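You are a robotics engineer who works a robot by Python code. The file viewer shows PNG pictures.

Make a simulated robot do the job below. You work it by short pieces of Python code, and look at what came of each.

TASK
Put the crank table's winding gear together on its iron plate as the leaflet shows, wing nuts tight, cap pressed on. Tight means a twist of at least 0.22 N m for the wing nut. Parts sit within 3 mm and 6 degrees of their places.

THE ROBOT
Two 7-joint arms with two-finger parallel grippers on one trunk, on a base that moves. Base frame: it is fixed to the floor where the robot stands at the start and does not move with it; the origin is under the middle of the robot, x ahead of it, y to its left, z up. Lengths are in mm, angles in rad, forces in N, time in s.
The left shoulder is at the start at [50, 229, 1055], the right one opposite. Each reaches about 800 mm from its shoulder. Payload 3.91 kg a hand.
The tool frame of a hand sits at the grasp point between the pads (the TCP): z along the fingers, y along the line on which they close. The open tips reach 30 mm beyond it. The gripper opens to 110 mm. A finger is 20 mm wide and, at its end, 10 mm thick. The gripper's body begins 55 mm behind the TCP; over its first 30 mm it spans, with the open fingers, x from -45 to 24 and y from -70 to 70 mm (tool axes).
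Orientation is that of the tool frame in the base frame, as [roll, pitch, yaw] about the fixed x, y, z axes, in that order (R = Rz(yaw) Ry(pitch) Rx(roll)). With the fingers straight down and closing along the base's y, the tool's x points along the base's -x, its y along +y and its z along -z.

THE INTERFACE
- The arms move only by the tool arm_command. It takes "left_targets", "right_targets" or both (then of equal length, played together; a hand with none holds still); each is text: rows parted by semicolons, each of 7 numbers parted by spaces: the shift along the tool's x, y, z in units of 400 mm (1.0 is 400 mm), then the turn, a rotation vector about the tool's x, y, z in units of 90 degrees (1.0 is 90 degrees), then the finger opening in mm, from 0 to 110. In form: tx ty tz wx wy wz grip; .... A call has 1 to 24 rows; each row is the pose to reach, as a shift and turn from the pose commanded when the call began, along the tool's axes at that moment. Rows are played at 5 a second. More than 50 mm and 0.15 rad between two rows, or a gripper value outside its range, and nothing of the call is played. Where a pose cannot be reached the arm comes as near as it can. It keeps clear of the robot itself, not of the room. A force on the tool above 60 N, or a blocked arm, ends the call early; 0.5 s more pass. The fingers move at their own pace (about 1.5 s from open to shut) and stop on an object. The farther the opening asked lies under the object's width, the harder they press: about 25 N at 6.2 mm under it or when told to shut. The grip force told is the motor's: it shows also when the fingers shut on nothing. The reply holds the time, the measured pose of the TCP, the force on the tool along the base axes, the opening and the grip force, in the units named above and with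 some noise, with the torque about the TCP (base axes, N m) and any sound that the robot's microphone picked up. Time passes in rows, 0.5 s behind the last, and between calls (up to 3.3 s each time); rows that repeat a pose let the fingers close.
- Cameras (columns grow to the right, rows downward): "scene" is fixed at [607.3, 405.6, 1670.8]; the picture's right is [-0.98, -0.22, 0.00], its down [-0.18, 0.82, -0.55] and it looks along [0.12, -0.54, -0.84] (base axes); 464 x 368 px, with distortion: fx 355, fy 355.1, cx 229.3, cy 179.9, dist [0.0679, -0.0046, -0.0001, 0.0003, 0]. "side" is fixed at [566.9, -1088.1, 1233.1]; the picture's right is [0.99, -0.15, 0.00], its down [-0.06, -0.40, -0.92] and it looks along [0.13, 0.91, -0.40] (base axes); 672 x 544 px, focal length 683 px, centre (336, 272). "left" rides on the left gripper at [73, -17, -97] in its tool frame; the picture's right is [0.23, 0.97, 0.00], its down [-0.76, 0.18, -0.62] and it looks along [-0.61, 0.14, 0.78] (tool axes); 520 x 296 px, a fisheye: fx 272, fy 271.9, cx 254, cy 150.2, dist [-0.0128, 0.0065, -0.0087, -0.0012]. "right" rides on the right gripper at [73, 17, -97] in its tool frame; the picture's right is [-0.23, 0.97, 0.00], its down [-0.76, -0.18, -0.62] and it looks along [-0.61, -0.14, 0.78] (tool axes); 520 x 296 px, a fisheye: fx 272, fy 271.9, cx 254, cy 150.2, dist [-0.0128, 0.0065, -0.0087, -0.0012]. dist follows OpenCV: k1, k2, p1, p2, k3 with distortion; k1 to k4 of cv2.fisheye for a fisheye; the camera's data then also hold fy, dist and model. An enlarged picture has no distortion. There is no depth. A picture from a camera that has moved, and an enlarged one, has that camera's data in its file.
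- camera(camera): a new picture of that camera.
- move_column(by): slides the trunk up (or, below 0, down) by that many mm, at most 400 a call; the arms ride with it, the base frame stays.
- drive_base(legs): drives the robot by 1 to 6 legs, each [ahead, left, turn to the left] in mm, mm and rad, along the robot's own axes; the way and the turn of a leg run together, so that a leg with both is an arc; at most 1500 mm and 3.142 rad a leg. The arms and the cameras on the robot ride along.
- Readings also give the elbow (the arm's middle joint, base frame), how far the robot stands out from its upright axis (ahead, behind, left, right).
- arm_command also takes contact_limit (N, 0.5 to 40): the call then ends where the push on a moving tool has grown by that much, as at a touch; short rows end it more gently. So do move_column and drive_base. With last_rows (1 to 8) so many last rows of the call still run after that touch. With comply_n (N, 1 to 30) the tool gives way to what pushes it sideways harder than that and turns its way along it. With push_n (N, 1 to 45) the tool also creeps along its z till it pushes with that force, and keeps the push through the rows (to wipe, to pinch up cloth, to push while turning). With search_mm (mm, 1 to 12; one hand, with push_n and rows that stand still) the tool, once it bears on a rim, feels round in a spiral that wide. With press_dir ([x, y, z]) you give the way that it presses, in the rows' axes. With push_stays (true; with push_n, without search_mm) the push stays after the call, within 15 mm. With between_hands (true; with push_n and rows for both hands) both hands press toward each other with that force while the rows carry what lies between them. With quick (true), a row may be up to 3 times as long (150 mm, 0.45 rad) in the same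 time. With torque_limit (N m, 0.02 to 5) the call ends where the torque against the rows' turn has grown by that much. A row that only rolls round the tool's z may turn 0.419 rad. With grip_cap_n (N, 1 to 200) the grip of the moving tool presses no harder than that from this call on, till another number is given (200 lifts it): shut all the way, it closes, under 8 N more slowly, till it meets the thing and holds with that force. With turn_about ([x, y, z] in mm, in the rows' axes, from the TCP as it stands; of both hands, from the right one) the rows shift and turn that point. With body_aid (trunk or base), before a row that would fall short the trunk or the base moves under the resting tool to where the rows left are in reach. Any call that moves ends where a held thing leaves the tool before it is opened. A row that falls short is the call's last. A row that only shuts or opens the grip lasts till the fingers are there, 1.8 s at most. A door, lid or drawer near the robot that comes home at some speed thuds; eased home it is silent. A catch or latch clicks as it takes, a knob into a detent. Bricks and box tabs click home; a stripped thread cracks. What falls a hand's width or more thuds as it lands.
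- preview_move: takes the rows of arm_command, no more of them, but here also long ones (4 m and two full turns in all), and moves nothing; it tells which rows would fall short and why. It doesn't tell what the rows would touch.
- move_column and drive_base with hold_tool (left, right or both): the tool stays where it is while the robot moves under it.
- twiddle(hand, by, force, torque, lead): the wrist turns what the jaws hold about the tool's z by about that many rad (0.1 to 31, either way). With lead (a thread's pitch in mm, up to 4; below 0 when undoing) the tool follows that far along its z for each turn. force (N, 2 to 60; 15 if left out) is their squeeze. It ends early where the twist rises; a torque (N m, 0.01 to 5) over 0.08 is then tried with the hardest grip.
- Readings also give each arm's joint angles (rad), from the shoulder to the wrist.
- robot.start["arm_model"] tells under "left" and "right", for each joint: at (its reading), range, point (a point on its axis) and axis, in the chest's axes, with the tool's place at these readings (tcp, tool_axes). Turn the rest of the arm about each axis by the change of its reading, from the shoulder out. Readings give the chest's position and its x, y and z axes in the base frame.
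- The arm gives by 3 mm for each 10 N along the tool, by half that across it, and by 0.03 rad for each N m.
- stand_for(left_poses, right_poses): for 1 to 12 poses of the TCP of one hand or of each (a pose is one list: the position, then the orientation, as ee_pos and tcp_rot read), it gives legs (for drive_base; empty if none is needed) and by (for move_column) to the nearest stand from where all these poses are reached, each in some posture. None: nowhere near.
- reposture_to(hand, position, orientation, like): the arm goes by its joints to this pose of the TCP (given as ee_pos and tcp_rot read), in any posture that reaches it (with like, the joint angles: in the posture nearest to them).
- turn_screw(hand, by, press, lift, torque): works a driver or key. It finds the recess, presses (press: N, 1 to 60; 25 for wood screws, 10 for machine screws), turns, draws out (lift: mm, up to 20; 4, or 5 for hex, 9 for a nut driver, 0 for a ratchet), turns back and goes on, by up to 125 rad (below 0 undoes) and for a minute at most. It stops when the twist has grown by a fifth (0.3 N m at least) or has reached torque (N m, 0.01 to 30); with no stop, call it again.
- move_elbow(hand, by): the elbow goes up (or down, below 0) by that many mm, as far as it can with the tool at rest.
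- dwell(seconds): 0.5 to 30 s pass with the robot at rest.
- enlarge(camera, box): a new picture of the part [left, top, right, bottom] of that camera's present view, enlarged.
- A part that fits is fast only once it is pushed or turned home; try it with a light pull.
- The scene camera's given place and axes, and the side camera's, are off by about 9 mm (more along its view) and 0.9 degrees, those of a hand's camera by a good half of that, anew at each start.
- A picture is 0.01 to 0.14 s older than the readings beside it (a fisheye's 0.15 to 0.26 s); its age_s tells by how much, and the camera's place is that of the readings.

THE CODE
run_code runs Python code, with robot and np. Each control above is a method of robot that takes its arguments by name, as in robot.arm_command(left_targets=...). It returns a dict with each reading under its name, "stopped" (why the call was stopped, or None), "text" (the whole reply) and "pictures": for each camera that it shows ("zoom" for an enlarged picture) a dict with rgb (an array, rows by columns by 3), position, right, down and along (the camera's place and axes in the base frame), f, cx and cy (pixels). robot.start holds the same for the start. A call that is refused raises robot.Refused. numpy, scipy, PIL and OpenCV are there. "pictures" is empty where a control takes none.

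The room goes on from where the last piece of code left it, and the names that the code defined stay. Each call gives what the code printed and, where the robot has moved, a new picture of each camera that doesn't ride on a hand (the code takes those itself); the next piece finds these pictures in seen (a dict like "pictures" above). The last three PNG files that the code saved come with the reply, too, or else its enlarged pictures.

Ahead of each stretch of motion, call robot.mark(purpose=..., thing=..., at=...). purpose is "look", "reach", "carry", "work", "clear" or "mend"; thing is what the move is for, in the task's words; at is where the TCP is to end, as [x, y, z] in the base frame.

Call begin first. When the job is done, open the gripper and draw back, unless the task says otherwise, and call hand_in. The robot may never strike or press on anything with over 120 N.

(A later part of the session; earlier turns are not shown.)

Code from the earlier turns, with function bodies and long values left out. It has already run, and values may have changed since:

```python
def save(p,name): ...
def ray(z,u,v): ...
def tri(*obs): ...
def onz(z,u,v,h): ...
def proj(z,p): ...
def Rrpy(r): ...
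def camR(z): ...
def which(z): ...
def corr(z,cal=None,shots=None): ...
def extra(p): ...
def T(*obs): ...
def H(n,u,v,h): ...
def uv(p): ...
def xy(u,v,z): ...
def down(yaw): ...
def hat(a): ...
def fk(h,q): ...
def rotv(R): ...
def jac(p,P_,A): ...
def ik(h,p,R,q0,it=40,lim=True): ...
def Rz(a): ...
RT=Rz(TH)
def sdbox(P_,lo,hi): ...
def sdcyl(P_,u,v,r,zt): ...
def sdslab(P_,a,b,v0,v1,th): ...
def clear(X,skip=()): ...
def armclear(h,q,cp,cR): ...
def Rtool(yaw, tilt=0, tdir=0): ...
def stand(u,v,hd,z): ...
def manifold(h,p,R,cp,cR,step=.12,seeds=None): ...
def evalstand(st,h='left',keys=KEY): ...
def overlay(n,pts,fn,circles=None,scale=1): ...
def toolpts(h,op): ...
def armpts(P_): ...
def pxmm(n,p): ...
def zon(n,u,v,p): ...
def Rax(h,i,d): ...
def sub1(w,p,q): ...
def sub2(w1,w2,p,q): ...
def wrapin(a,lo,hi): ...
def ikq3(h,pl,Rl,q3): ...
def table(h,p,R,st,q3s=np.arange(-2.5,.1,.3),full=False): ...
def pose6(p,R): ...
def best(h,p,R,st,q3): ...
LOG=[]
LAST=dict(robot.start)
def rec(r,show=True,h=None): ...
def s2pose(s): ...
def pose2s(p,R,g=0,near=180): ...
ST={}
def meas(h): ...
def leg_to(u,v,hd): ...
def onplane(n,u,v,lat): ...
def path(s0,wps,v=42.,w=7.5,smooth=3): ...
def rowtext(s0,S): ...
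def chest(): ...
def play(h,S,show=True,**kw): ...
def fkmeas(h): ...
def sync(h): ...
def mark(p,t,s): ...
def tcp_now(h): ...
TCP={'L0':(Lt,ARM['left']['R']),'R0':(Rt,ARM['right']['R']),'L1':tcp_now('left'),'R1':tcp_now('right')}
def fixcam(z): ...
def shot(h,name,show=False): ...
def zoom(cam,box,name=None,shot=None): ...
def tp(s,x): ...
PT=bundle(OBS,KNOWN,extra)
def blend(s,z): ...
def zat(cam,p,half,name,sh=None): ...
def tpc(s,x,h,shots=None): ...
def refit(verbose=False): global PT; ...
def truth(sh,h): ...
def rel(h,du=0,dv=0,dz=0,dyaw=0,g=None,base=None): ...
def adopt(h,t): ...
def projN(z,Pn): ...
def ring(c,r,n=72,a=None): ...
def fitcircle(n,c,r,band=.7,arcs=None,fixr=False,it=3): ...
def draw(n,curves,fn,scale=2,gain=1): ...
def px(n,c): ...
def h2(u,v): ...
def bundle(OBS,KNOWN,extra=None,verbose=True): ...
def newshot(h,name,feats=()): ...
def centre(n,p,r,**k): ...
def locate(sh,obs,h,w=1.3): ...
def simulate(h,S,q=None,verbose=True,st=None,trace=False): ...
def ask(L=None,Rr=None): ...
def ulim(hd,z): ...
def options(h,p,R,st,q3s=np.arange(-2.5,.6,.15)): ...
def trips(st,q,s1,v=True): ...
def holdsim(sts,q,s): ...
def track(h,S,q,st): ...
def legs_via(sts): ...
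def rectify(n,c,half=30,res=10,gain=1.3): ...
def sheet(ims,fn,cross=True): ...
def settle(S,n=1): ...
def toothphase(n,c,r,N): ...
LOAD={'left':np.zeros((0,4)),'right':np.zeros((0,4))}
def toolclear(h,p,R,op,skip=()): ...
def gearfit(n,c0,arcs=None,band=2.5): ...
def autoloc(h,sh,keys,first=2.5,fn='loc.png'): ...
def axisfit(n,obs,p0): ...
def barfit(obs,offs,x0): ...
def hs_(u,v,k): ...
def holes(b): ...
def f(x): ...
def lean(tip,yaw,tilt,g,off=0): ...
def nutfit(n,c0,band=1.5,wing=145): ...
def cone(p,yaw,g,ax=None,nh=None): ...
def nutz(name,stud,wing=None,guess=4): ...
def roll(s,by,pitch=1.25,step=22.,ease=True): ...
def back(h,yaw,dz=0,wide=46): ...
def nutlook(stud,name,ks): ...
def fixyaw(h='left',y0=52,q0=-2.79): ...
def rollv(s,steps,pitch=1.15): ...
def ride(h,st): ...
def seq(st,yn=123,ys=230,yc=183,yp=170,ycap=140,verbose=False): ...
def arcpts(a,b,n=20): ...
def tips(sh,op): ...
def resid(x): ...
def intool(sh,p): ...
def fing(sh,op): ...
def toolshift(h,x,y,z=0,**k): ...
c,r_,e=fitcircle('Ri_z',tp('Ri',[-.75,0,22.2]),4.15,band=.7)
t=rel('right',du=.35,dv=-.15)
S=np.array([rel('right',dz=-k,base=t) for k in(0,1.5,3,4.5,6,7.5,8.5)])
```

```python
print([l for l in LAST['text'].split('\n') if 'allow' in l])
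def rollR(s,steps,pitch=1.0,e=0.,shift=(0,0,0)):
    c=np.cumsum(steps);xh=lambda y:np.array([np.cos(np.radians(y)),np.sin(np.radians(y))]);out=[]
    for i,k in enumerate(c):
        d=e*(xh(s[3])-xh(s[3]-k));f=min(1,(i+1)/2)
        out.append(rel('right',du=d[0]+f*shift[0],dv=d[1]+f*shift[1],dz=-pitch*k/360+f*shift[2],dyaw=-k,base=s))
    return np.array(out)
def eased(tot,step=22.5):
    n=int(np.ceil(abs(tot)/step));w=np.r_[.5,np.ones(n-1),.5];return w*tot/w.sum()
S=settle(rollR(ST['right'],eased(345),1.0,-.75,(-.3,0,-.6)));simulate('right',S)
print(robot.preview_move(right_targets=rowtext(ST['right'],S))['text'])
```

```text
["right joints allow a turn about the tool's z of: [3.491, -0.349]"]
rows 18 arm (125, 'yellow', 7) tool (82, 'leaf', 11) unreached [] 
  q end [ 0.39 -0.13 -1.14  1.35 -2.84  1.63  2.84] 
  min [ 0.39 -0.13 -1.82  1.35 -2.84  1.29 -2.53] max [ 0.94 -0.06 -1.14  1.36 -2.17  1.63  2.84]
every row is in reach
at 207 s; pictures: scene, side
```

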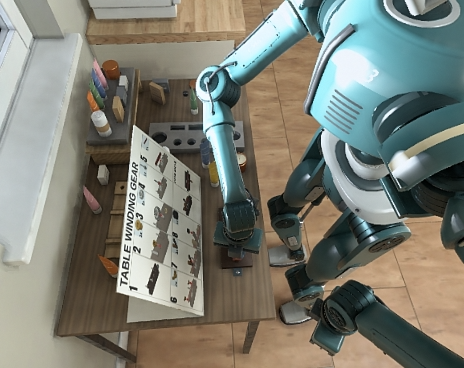

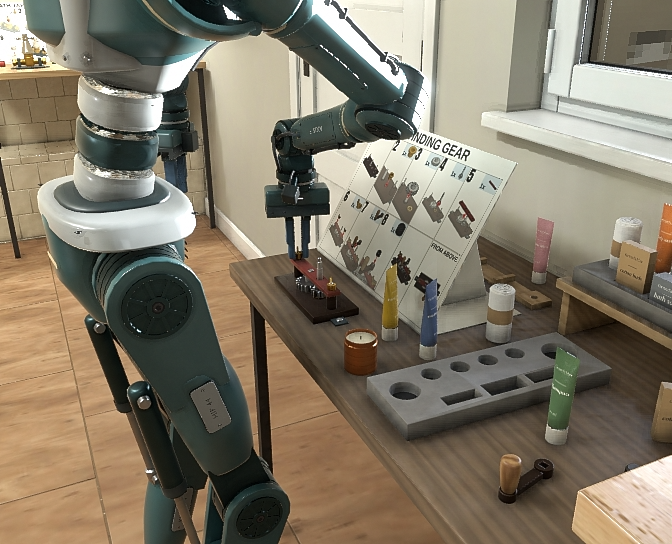

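```python
mark('work','wing nut',ST['right'])
y0=ST['right'][3]
r=play('right',S,torque_limit=.2,contact_limit=15);print(ST['right']);print([l for l in LAST['text'].split('\n') if 'allow' in l or 'sound' in l or 'heard' in l])
def nutlookL(name,ks=(1,-3)):
    zat('side',PT['studL top']+[0,0,0],18,name);draw(name,[ring(PT['studL top']+[0,0,k],4.15,48) for k in ks],'b.png',scale=1.5,gain=1.4)
nutlookL('m1');shot('right','m1h',True)
```

```text
stopped: None clock 210.5
right [  90.27 -149.52  791.7   270.     -0.03   -0.06   13.  ] F [-0.93  1.1  -0.1 ] M [ 0.01 -0.01  0.05] grip 25.1 q [ 0.49 -0.09 -1.27  1.35 -2.7   1.58  2.94] elbow [  20.73 -442.66  997.1 ] chest z 1264.3
[  88.94 -149.09  792.54  -90.07   -0.02    0.06    0.  ]
["right joints allow a turn about the tool's z of: [0.0, -6.283]"]
cam-derived minus reading [-0.9  -1.17 -0.85]
at 211 s; pictures: scene, side, b.png, m1h.png
```

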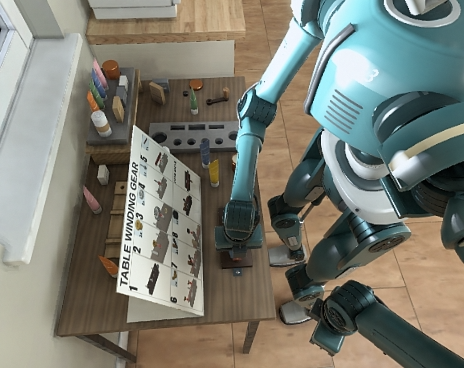

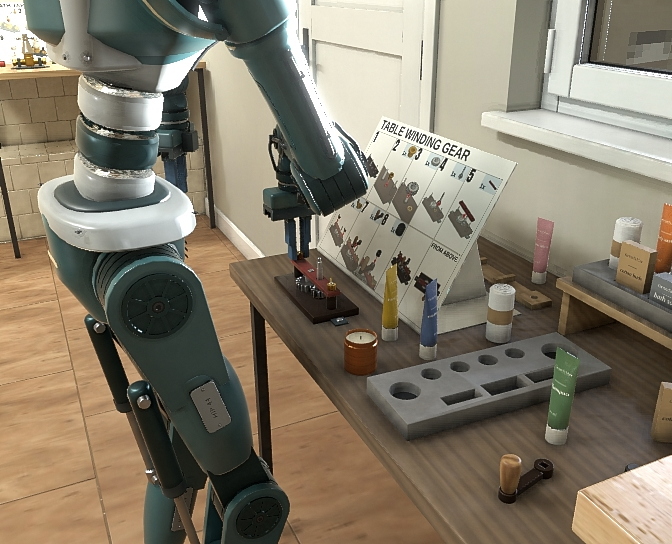

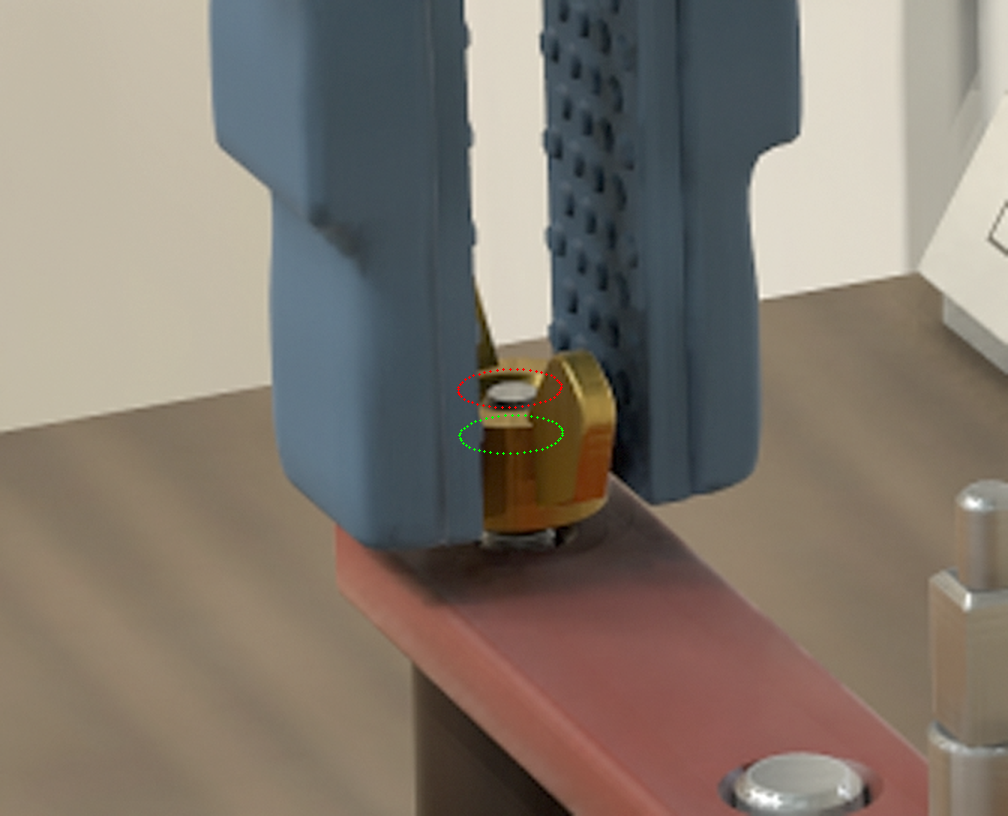

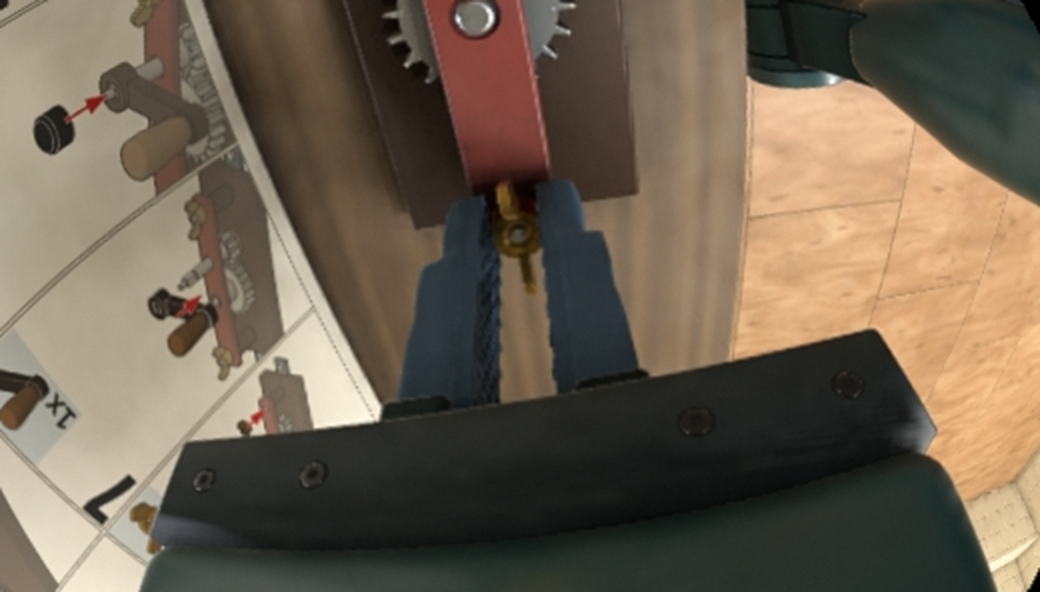

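```python
def backR(yaw,dz=0,du=0,dv=0,wide=46):
    s=rel('right',g=wide);S=np.vstack([s,rollR(s,-eased(yaw-s[3]),0,0,(du,dv,dz))]);return np.vstack([S,S[-1],rel('right',g=0,base=S[-1])])
def fixyawR():
    est=255-(LAST['right_joint angles'][6]+2.71)*345/5.65;ST['right'][3]+=360*round((est-ST['right'][3])/360)
for k,(du,dv) in enumerate([(0,.75),(0,0)]):
    r=play('right',backR(267,.4,du,dv))
    if r['stopped'] or not 12<r['right_opening']<16: break
    r=play('right',settle(rollR(ST['right'],eased(355))),torque_limit=.22);fixyawR()
    if r['stopped']: break
nutlookL('m2',(-1.4,-3));shot('right','m1h',True);print(ST['right'])
```

```text
stopped: None clock 215.9
right [  90.45 -149.26  791.8   -92.92    0.26   -0.07   13.1 ] F [-1.14  0.02  0.5 ] M [0.01 0.05 0.04] grip 25.4 q [ 1.2  -0.2  -2.16  1.34 -1.85  1.01 -2.81] elbow [ 142.88 -393.9  1145.7 ] chest z 1265.1
stopped: None clock 219.7
right [  88.48 -149.21  790.6   271.89   -0.16    0.34   13.1 ] F [1.28 1.19 0.  ] M [ 0.02 -0.03  0.03] grip 24.7 q [ 0.51 -0.09 -1.29  1.34 -2.68  1.58  2.92] elbow [  24.95 -443.89  995.5 ] chest z 1262.1
stopped: None clock 225.1
right [  88.58 -149.24  790.2   -92.8    -0.03    0.06   13.6 ] F [-0.56 -0.15 -0.2 ] M [-0.03 -0.02  0.04] grip 24.3 q [ 1.2  -0.2  -2.17  1.34 -1.85  1.   -2.8 ] elbow [ 142.28 -393.1  1146.7 ] chest z 1264.1
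stopped: None clock 228.9
right [  89.58 -149.01  790.1   271.89    0.03    0.17   13.5 ] F [-1.9  -0.07  0.7 ] M [0.06 0.06 0.05] grip 24.4 q [ 0.51 -0.09 -1.3   1.34 -2.68  1.57  2.93] elbow [  25.5  -440.92  996.4 ] chest z 1262.3
cam-derived minus reading [-0.5   0.56 -0.52]
[  88.94 -148.34  791.37  -88.     -0.02    0.06    0.  ]
at 229 s; pictures: scene, side, b.png, m1h.png
```

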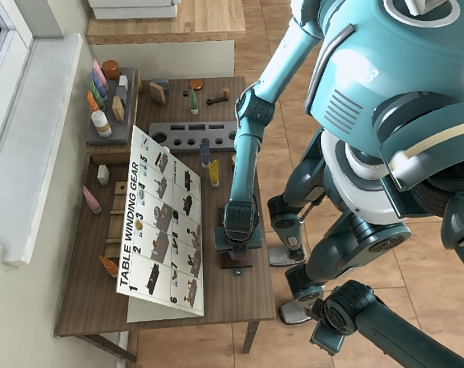

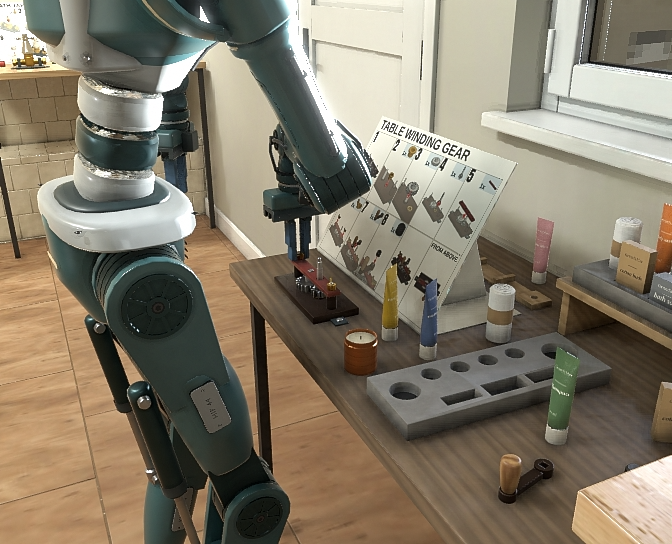

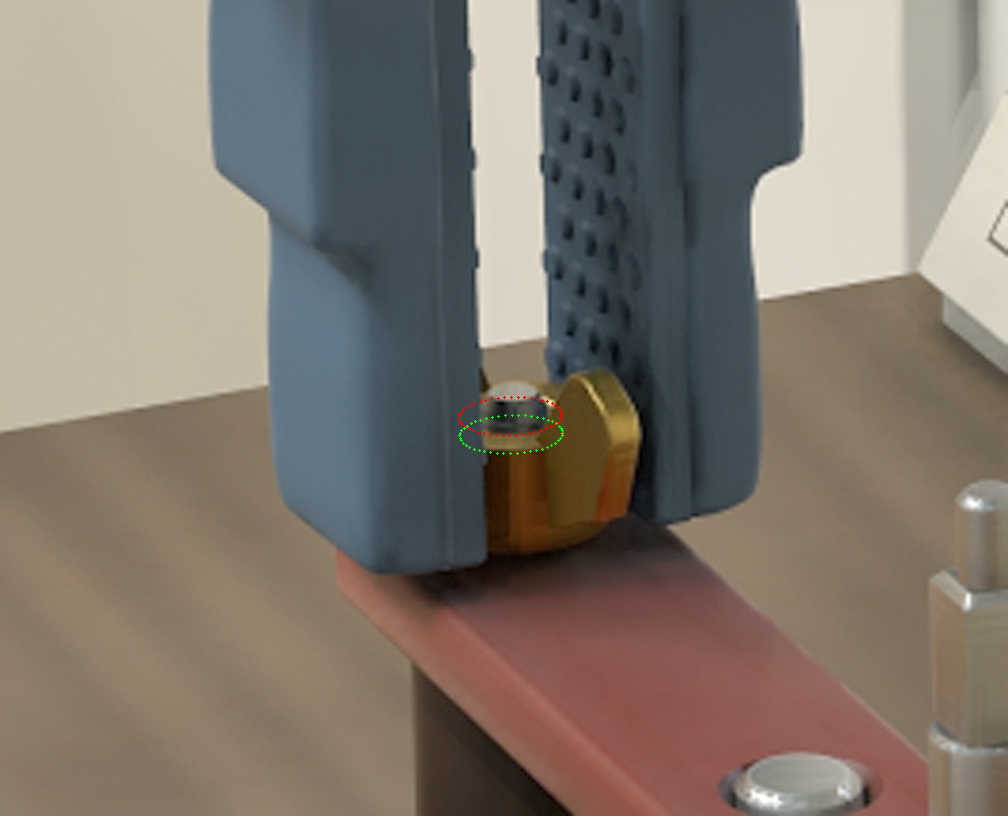

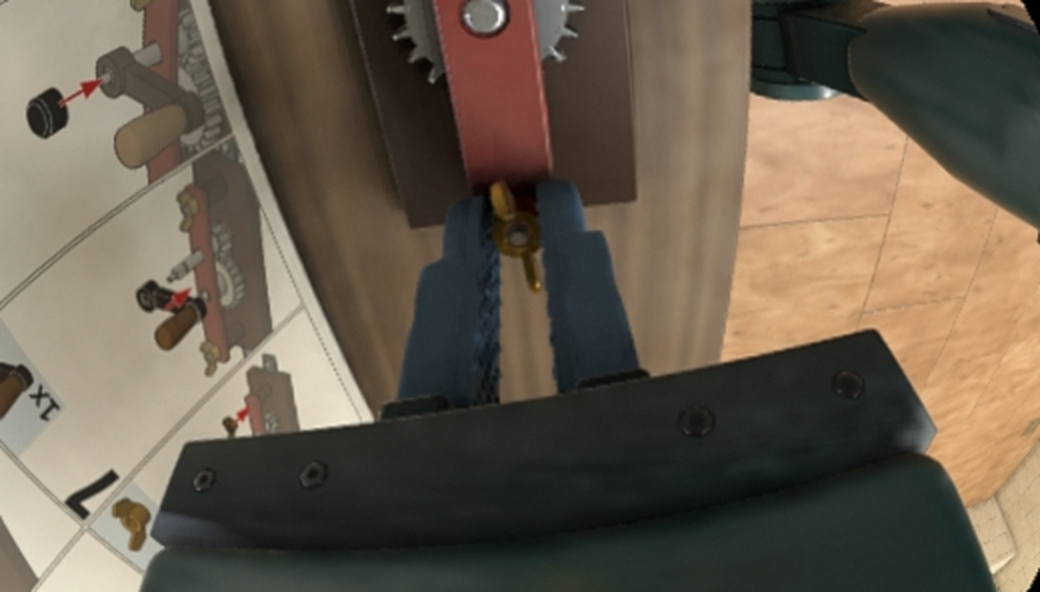

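```python
r=play('right',backR(269,.7))
if not r['stopped'] and 12<r['right_opening']<16:
    r=play('right',settle(rollR(ST['right'],eased(357))),torque_limit=.22);fixyawR()
nutlookL('m3',(-2.3,-3));shot('right','m1h',True);print(ST['right'])
```

```text
stopped: None clock 234.3
right [  90.25 -147.43  790.8   -90.86    0.21    0.05   13.7 ] F [-0.08  1.17  0.6 ] M [-0.01  0.01  0.04] grip 24.6 q [ 1.21 -0.2  -2.17  1.34 -1.84  1.01 -2.84] elbow [ 143.52 -392.42 1144.5 ] chest z 1261.8
stopped: None clock 238.2
right [  89.23 -148.07  789.4   271.84   -0.04    0.11   13.7 ] F [ 2.09  0.75 -0.6 ] M [-0.02 -0.02  0.01] grip 25.0 q [ 0.51 -0.09 -1.3   1.34 -2.67  1.57  2.93] elbow [  24.2  -441.79 1000.3 ] chest z 1262.8
cam-derived minus reading [-0.7  -1.49 -0.16]
[  88.94 -148.34  791.08  -88.     -0.02    0.06    0.  ]
at 238 s; pictures: scene, side, b.png, m1h.png
```

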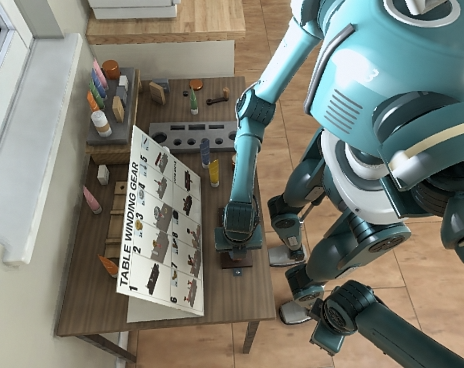

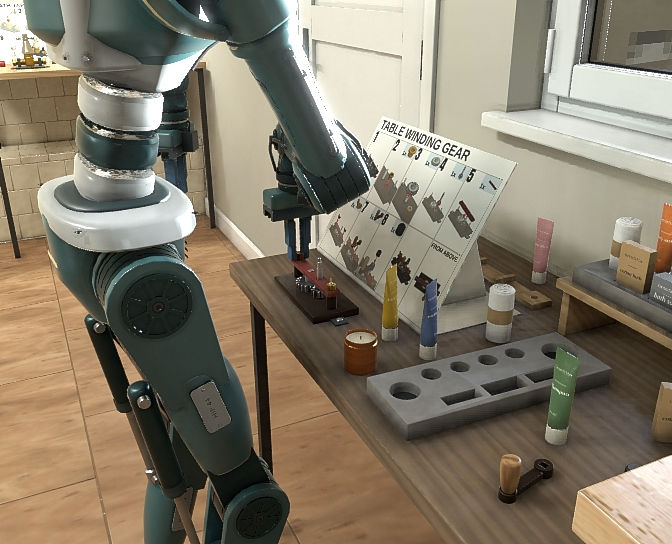

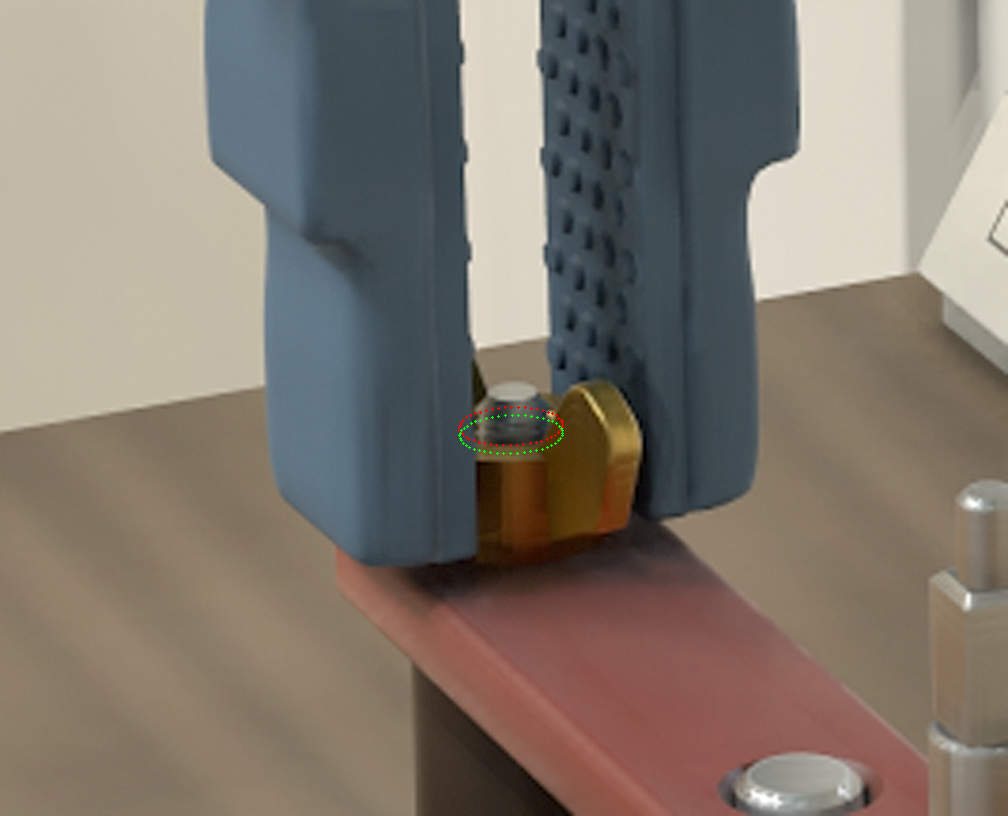

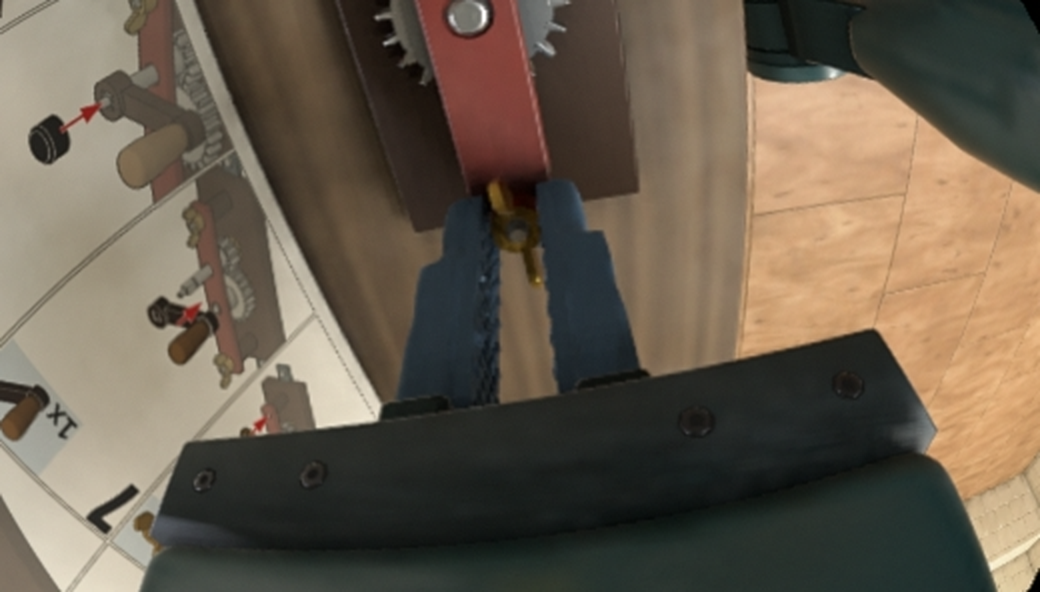

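```python
r=play('right',backR(270,.5))
if not r['stopped'] and 12<r['right_opening']<16:
    st=[11]+[22]*7+[20,18,16,15,14,13,13,13,12,12,12,12,12,10];print(sum(st),len(st))
    r=play('right',settle(rollR(ST['right'],st),2),torque_limit=.40);fixyawR();print(r['text'][:200])
nutlookL('m4',(-2.3,-3));shot('right','m1h',True);print(ST['right'])
```

```text
stopped: None clock 243.4
right [  89.2  -148.17  789.3   -90.     -0.09   -0.17   13.5 ] F [ 0.45 -0.24  0.  ] M [-0.01  0.01  0.01] grip 24.6 q [ 1.22 -0.21 -2.18  1.35 -1.84  0.99 -2.85] elbow [ 142.91 -393.08 1147.5 ] chest z 1262.0
357 22
stopped: stopped in row 8 (right hand): the torque grew by the amount asked; the commanded pose is now the measured one clock 246.5
right [  88.97 -147.89  789.3   135.06    0.06   -0.19   14.  ] F [-0.55  0.26  0.2 ] M [ 0.05  0.02 -0.12] grip 25.1 q [ 1.01 -0.11 -1.92  1.34 -2.08  1.21 -0.59] elbow [ 124.54 -425.13 1093.2 ] chest z 1262.6
STOP: stopped in row 8 (right hand): the torque grew by the amount asked; the commanded pose is now the measured one
clock: 246.5
left_ee_pos: [444.7, 224.8, 873.8]
left_tcp_rot: [-3.141, -0.004, 2.807]
left_force: [0.7, -0.5, 0.3]
left_moment: [0.01, 0.0, 0.05]
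left_opening: 28.0
left_grasp_force: 0.0
left_joint an
cam-derived minus reading [1.01 1.55 1.15]
[  88.97 -147.89  789.3   135.06    0.06   -0.19    0.  ]
at 247 s; pictures: scene, side, b.png, m1h.png
```

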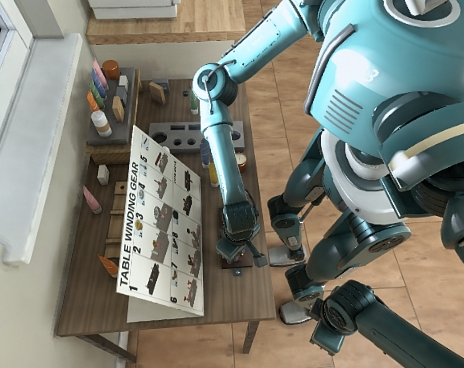

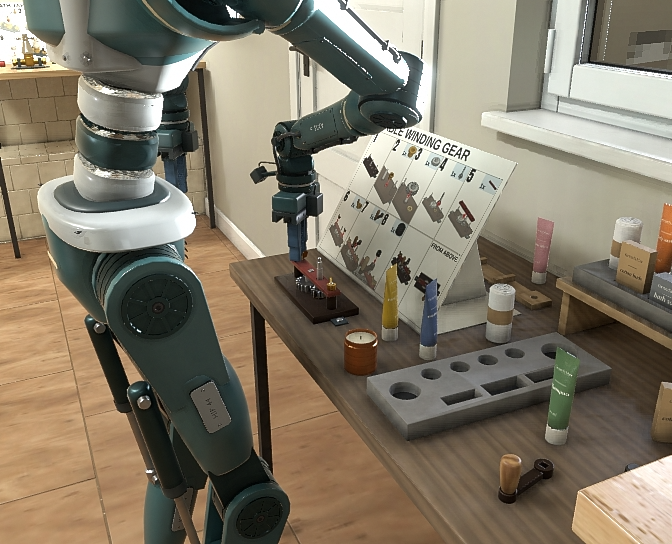

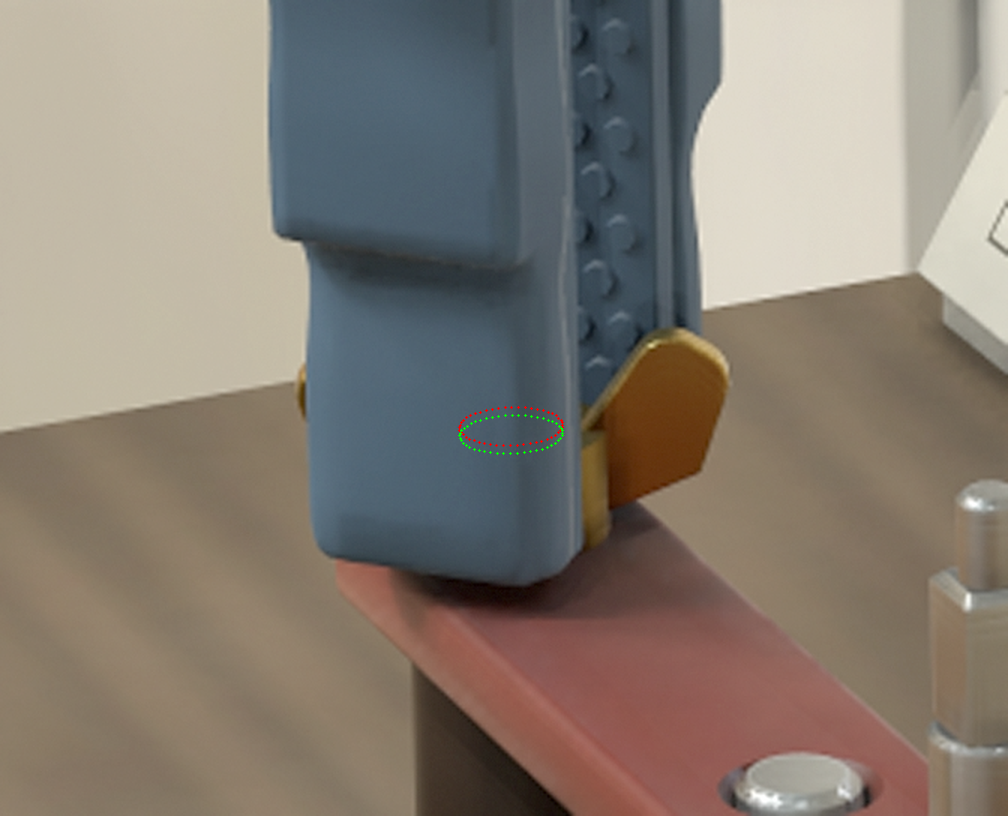

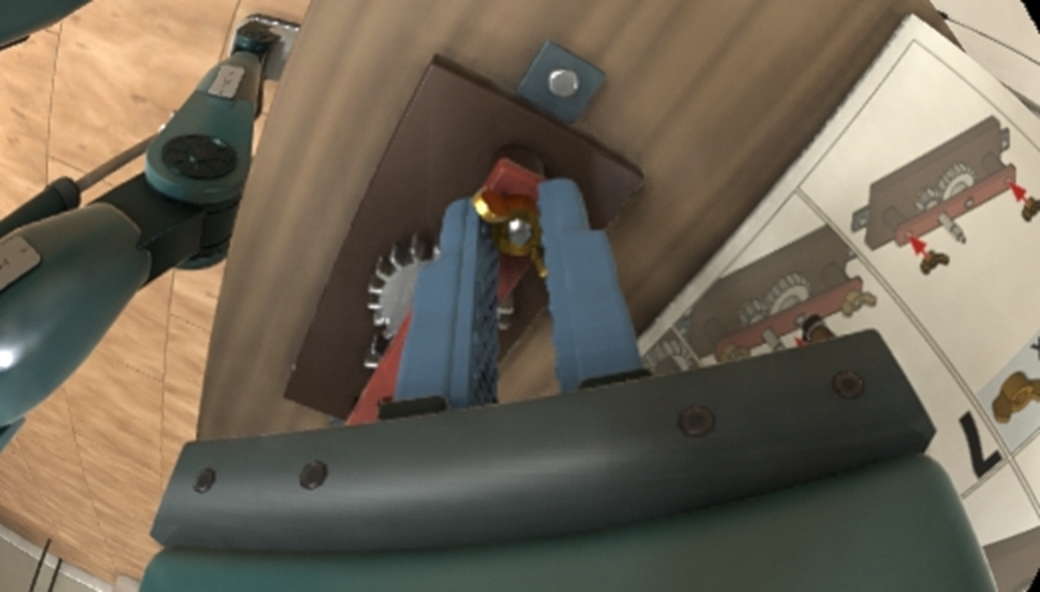

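```python
print([k for k in LAST if 'sound' in k or 'hear' in k or 'micro' in k]);print(LAST['text'][-420:])
r=play('right',settle(rollR(ST['right'],[2.5]*6,0),3),torque_limit=.55);fixyawR()
nutlookL('m5',(-2.3,-3));shot('right','m1h',True);print(ST['right'])
```

```text
[]
 a turn about the tool's z of: [4.014, -2.443]
trunk travel left (down, up): [-483.0, 20.0]
robot x, y, heading: [423.7, -142.5, 0.411]
stands out: [374.0, 295.0, 602.0, 295.0]
chest position: [422.6, -141.8, 1262.6]
chest axes: [[0.9185, 0.3953, 0.0], [-0.3953, 0.9185, 0.0], [0.0, 0.0, 1.0]]
stops so far: 2
stopped in row 8 (right hand): the torque grew by the amount asked; the commanded pose is now the measured one
stopped: None clock 249.2
right [  89.2  -148.17  789.3   121.25    0.03   -0.12   14.1 ] F [ 1.65 -2.56 -0.1 ] M [ 0.01 -0.02  0.32] grip 25.1 q [ 0.99 -0.1  -1.89  1.34 -2.11  1.23 -0.36] elbow [ 124.08 -423.12 1091.7 ] chest z 1262.6
cam-derived minus reading [ 1.58  0.12 -0.57]
[  88.97 -147.89  789.3   120.06    0.06   -0.19    0.  ]
at 249 s; pictures: scene, side, b.png, m1h.png
```

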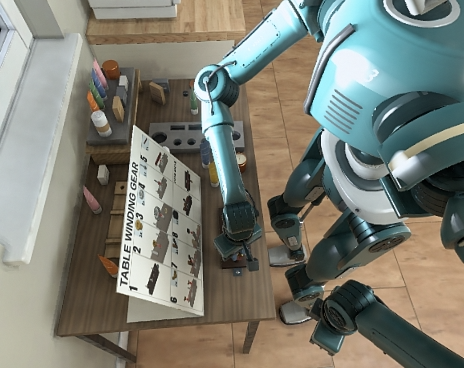

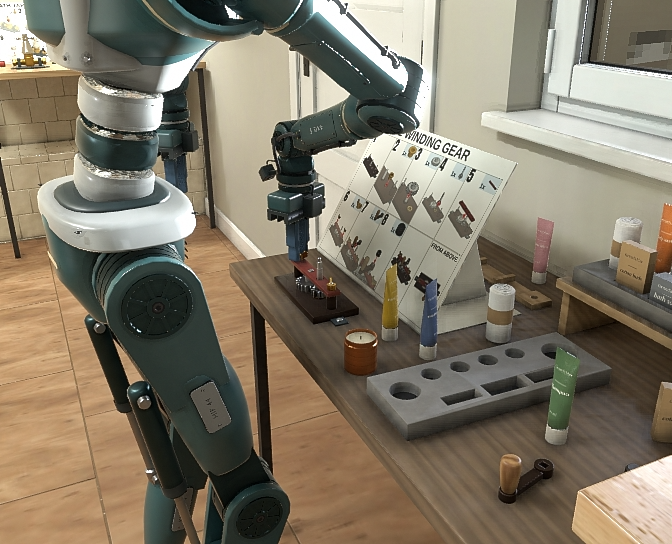

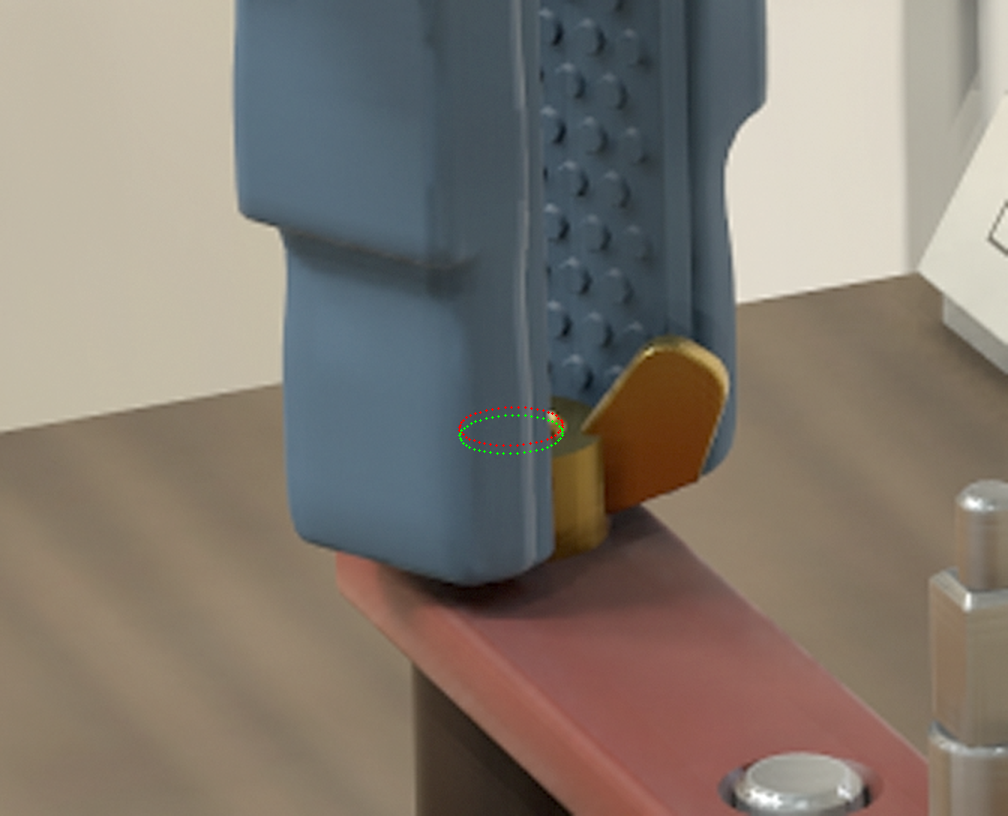

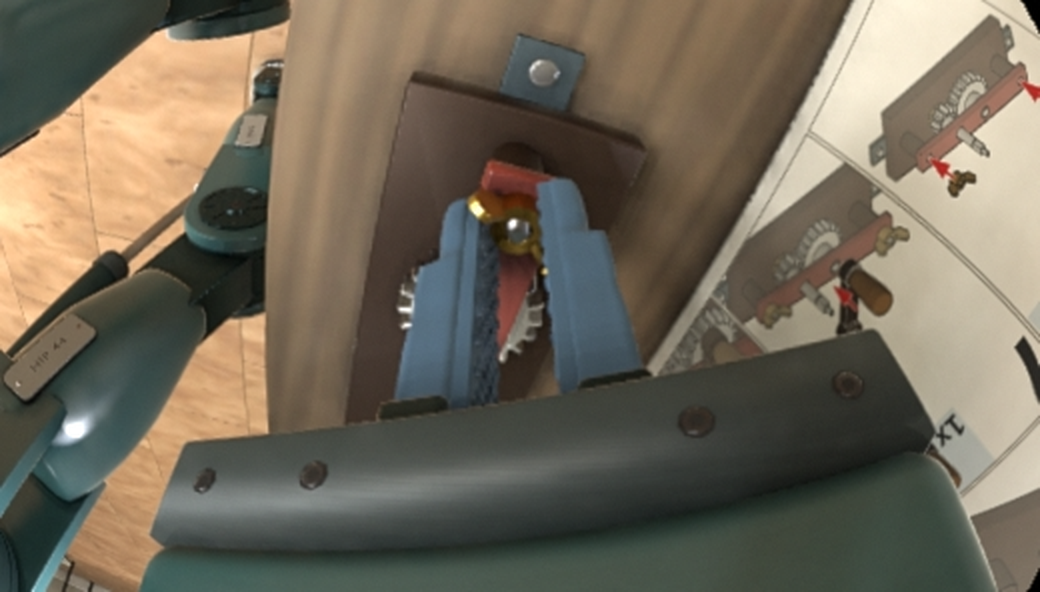

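```python
g=xy(200,-720,790)
zat('side',g,62,'gt_s');zat('scene',g,26,'gt_c')
draw('gt_s',[],'a.png',scale=1.3);draw('gt_c',[],'b.png',scale=1.8)
zat('side',tp('m1h',[0,0,-70]),60,'body_s');
R=TCP['m1h'][1];X=toolpts('right',14)
draw('body_s',[np.array([tp('m1h',[x,y,z]) for x in(-45,24) for y in(-70,-25,25,70) for z in np.linspace(-55,-115,13)])],'c.png',scale=1.4,gain=1.4)
```

```text
at 249 s; pictures: a.png, b.png, c.png
```

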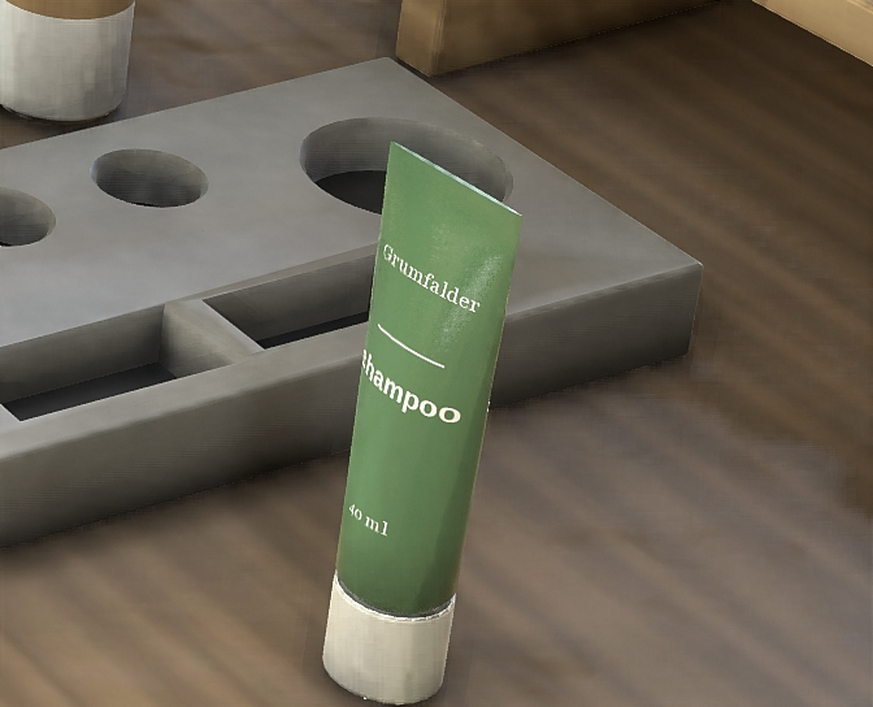

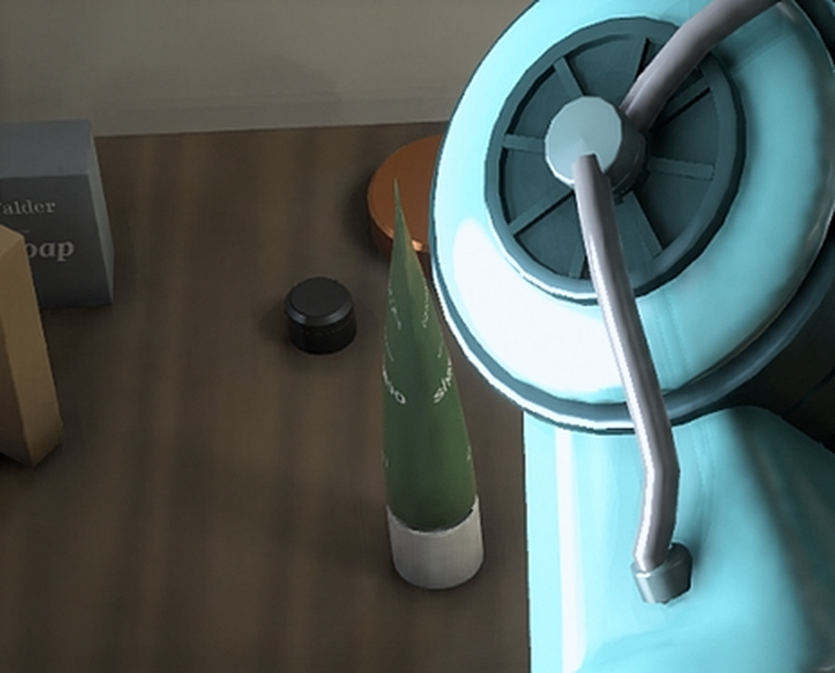

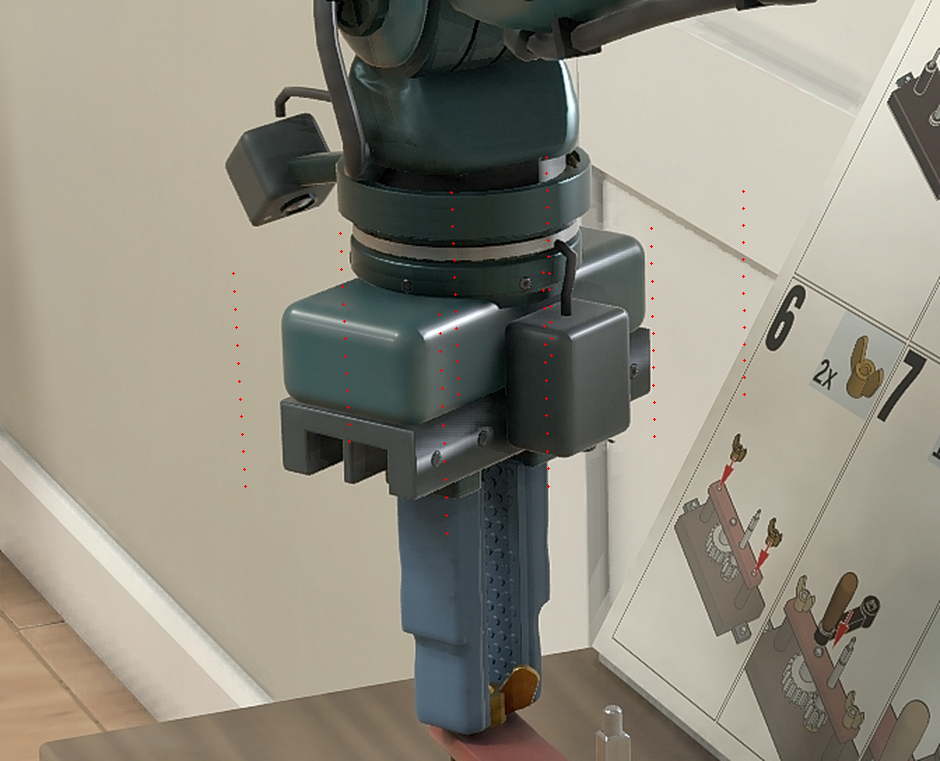

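```python
c1=T(('gt_s',521/1.3,214/1.3),('gt_c',396/1.8,178/1.8));print(c1)
c1=np.array(c1[0] if isinstance(c1,tuple) else c1);c2=H('gt_s',392/1.3,142/1.3,c1[2]);print(uv(c1),uv(c2))
A,B=uv(c1)[:2],uv(c2)[:2];mid=(A+B)/2;d=(B-A)/np.linalg.norm(B-A);nrm=np.array([d[1],-d[0]]);Lh=np.linalg.norm(B-A)/2
def tubepts():
    o=[]
    for z in np.linspace(790,c1[2],10):
        f=(c1[2]-z)/(c1[2]-735);a=np.linspace(0,6.28,40)
        o+=[np.r_[mid+d*(Lh+(13-Lh)*f)*np.cos(t)+nrm*(1+13*min(1,f*1.5))*np.sin(t),z] for t in a]
    return np.array(o)
TP=tubepts()
def gap(u,v,z,yaw):
    a=np.radians(yaw);x=(TP[:,0]-u)*np.cos(a)+(TP[:,1]-v)*np.sin(a);y=(TP[:,0]-u)*np.sin(a)-(TP[:,1]-v)*np.cos(a);zz=z-TP[:,2];Q=np.c_[x,y,zz]
    bx=lambda lo,hi:np.linalg.norm(np.maximum(0,np.maximum(np.array(lo)-Q,Q-np.array(hi))),axis=1).min()
    return round(bx([-25,-60,-115],[25,60,-55]),1),round(bx([-46,-18,-115],[0,18,-66]),1),round(bx([55,0,-130],[100,40,-85]),1)
for y in(170,175,183,193,203): print(y,gap(145.3,-759.3,741,y),gap(123.5,-764.3,741,y))
for y in(90,120,150,180,210): print('cap',y,gap(232.5,-807,741,y))
```

```text
(array([ 933.68, -460.14,  829.85]), [0.2, 0.2])
[ 202.12 -734.39  829.85] [ 199.07 -700.76  829.85]
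170 (np.float64(13.3), np.float64(17.3), np.float64(98.6)) (np.float64(33.7), np.float64(35.5), np.float64(119.9))
175 (np.float64(17.9), np.float64(14.5), np.float64(102.5)) (np.float64(38.8), np.float64(33.7), np.float64(124.0))
183 (np.float64(24.0), np.float64(11.5), np.float64(108.3)) (np.float64(45.6), np.float64(32.4), np.float64(130.0))
193 (np.float64(29.5), np.float64(11.6), np.float64(113.8)) (np.float64(51.6), np.float64(33.4), np.float64(135.8))
203 (np.float64(32.8), np.float64(13.9), np.float64(116.4)) (np.float64(54.6), np.float64(35.6), np.float64(138.3))
cap 90 (np.float64(47.7), np.float64(73.7), np.float64(29.2))
cap 120 (np.float64(53.1), np.float64(78.1), np.float64(0.0))
cap 150 (np.float64(36.2), np.float64(69.3), np.float64(7.7))
cap 180 (np.float64(13.7), np.float64(62.5), np.float64(40.8))
cap 210 (np.float64(18.1), np.float64(60.1), np.float64(75.3))
at 249 s; pictures: none, as the robot has not moved
```

```python
LOAD['right']=np.zeros((0,4))
s=rel('right',g=30)
def tocrank(yc):
    return np.vstack([s,settle(path(s,[(rel('right',dz=34,base=s),20),[85,-190,848,124,0,0,32],[72,-400,858,145,0,0,36],[80,-660,850,yc-8,0,0,40],[118,-755,812,yc,0,0,40],([141,-760,772,yc,0,0,40],24)],v=44))])
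for yc in(183,190):
    S=tocrank(yc);q=simulate('right',S);simulate('right',[[145.3,-759.3,741,yc,0,0,36]],q)
S=tocrank(186);print(robot.preview_move(right_targets=rowtext(ST['right'],S[:24]))['text'],len(S))
print(min(min(gap(*x[:4])) for x in S))
```

```text
rows 22 arm (91, 'green', 20) tool (12, 'green', 20) unreached [] 
  q end [ 1.42  1.28 -2.54  1.51 -1.54  0.46 -2.84] 
  min [ 0.98 -0.1  -2.55  1.34 -2.32  0.46 -2.84] max [ 1.61  1.57 -1.86  2.27 -1.54  1.32 -0.31]
rows 1 arm (61, 'green', 0) tool (2, 'green', 0) unreached [] 
  q end [ 1.28  1.17 -2.51  1.39 -1.4   0.37 -2.91] 
  min [ 1.28  1.17 -2.51  1.39 -1.4   0.37 -2.91] max [ 1.28  1.17 -2.51  1.39 -1.4   0.37 -2.91]
rows 22 arm (91, 'green', 20) tool (11, 'green', 20) unreached [] 
  q end [ 1.42  1.28 -2.54  1.51 -1.54  0.46 -2.96] 
  min [ 0.98 -0.1  -2.55  1.34 -2.32  0.46 -2.96] max [ 1.64  1.57 -1.86  2.27 -1.54  1.32 -0.31]
rows 1 arm (61, 'green', 0) tool (1, 'green', 0) unreached [0] 
  q end [ 1.21  1.2  -2.4   1.39 -1.46  0.41 -2.98] 
  min [ 1.21  1.2  -2.4   1.39 -1.46  0.41 -2.98] max [ 1.21  1.2  -2.4   1.39 -1.46  0.41 -2.98]
every row is in reach 22
19.1
at 249 s; pictures: scene, side
```

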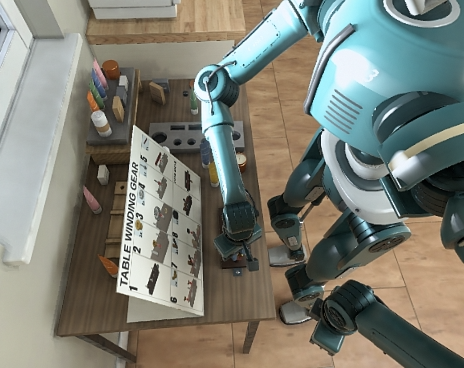

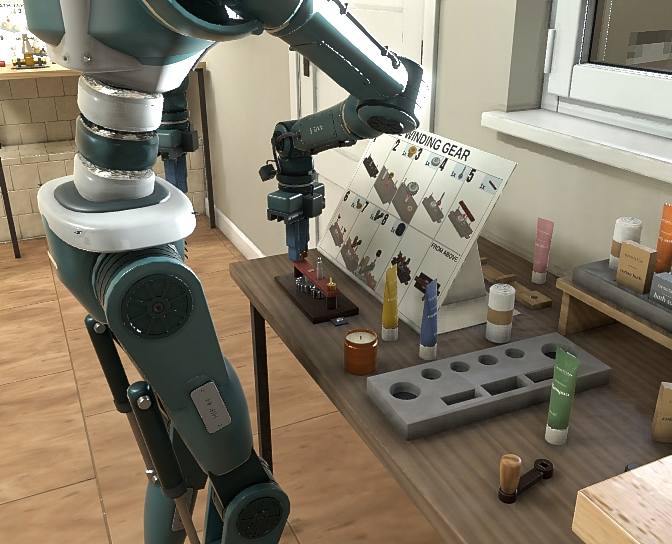

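```python
for z_ in(718,719.5):
    P_=[uv(H('cranks',u/1.4,v/1.4,z_))[:2] for u,v in[(527,446),(398,527),(606,495),(376,652)]]
    d1=P_[1]-P_[0];d2=P_[3]-P_[2];n=np.array([d2[1],-d2[0]])/np.linalg.norm(d2);print(np.degrees(np.arctan2(d1[1],d1[0]))%360,np.degrees(np.arctan2(d2[1],d2[0]))%360,(P_[0]-P_[2])@n,(P_[1]-P_[2])@n)
c,r_,e=fitcircle('cranks',PT['sq'],10.7,band=.6);print(uv(c),r_,e)
def tocrank2(yc):
    return np.vstack([s,settle(path(s,[(rel('right',dz=34,base=s),20),[85,-190,845,126,0,0,32],[85,-330,850,160,0,0,36],[78,-480,850,yc-6,0,0,38],[85,-660,835,yc,0,0,40],[118,-755,805,yc,0,0,40],([141,-760,772,yc,0,0,40],24)],v=44,w=8))])
for f in(tocrank,tocrank2):
    S=f(183);q=simulate('right',S);simulate('right',[[145.3,-759.3,741,183,0,0,36]],q)
    print(robot.preview_move(right_targets=rowtext(ST['right'],np.vstack([S[:-1],[[145.3,-759.3,741,183,0,0,36]]])))['text'],len(S))
```

```text
192.32431119639432 193.68800531820287 11.792077090153462 12.380246125220703
192.3243111963945 193.6880053182028 11.757605643697381 12.34405530080893
[ 144.72 -759.77  720.52] 10.679354883056423 0.10622249905941891
rows 22 arm (91, 'green', 20) tool (12, 'green', 20) unreached [] 
  q end [ 1.42  1.28 -2.54  1.51 -1.54  0.46 -2.84] 
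  min [ 0.98 -0.1  -2.55  1.34 -2.32  0.46 -2.84] max [ 1.61  1.57 -1.86  2.27 -1.54  1.32 -0.31]
rows 1 arm (61, 'green', 0) tool (2, 'green', 0) unreached [] 
  q end [ 1.28  1.17 -2.51  1.39 -1.4   0.37 -2.91] 
  min [ 1.28  1.17 -2.51  1.39 -1.4   0.37 -2.91] max [ 1.28  1.17 -2.51  1.39 -1.4   0.37 -2.91]
every row is in reach 22
rows 23 arm (91, 'green', 21) tool (12, 'green', 21) unreached [] 
  q end [ 1.42  1.28 -2.54  1.51 -1.54  0.46 -2.84] 
  min [ 0.98 -0.1  -2.55  1.34 -2.32  0.46 -2.84] max [ 1.6   1.51 -1.86  2.24 -1.54  1.31 -0.32]
rows 1 arm (61, 'green', 0) tool (2, 'green', 0) unreached [] 
  q end [ 1.28  1.17 -2.5   1.39 -1.4   0.37 -2.91] 
  min [ 1.28  1.17 -2.5   1.39 -1.4   0.37 -2.91] max [ 1.28  1.17 -2.5   1.39 -1.4   0.37 -2.91]
every row is in reach 23
at 249 s; pictures: scene, side
```

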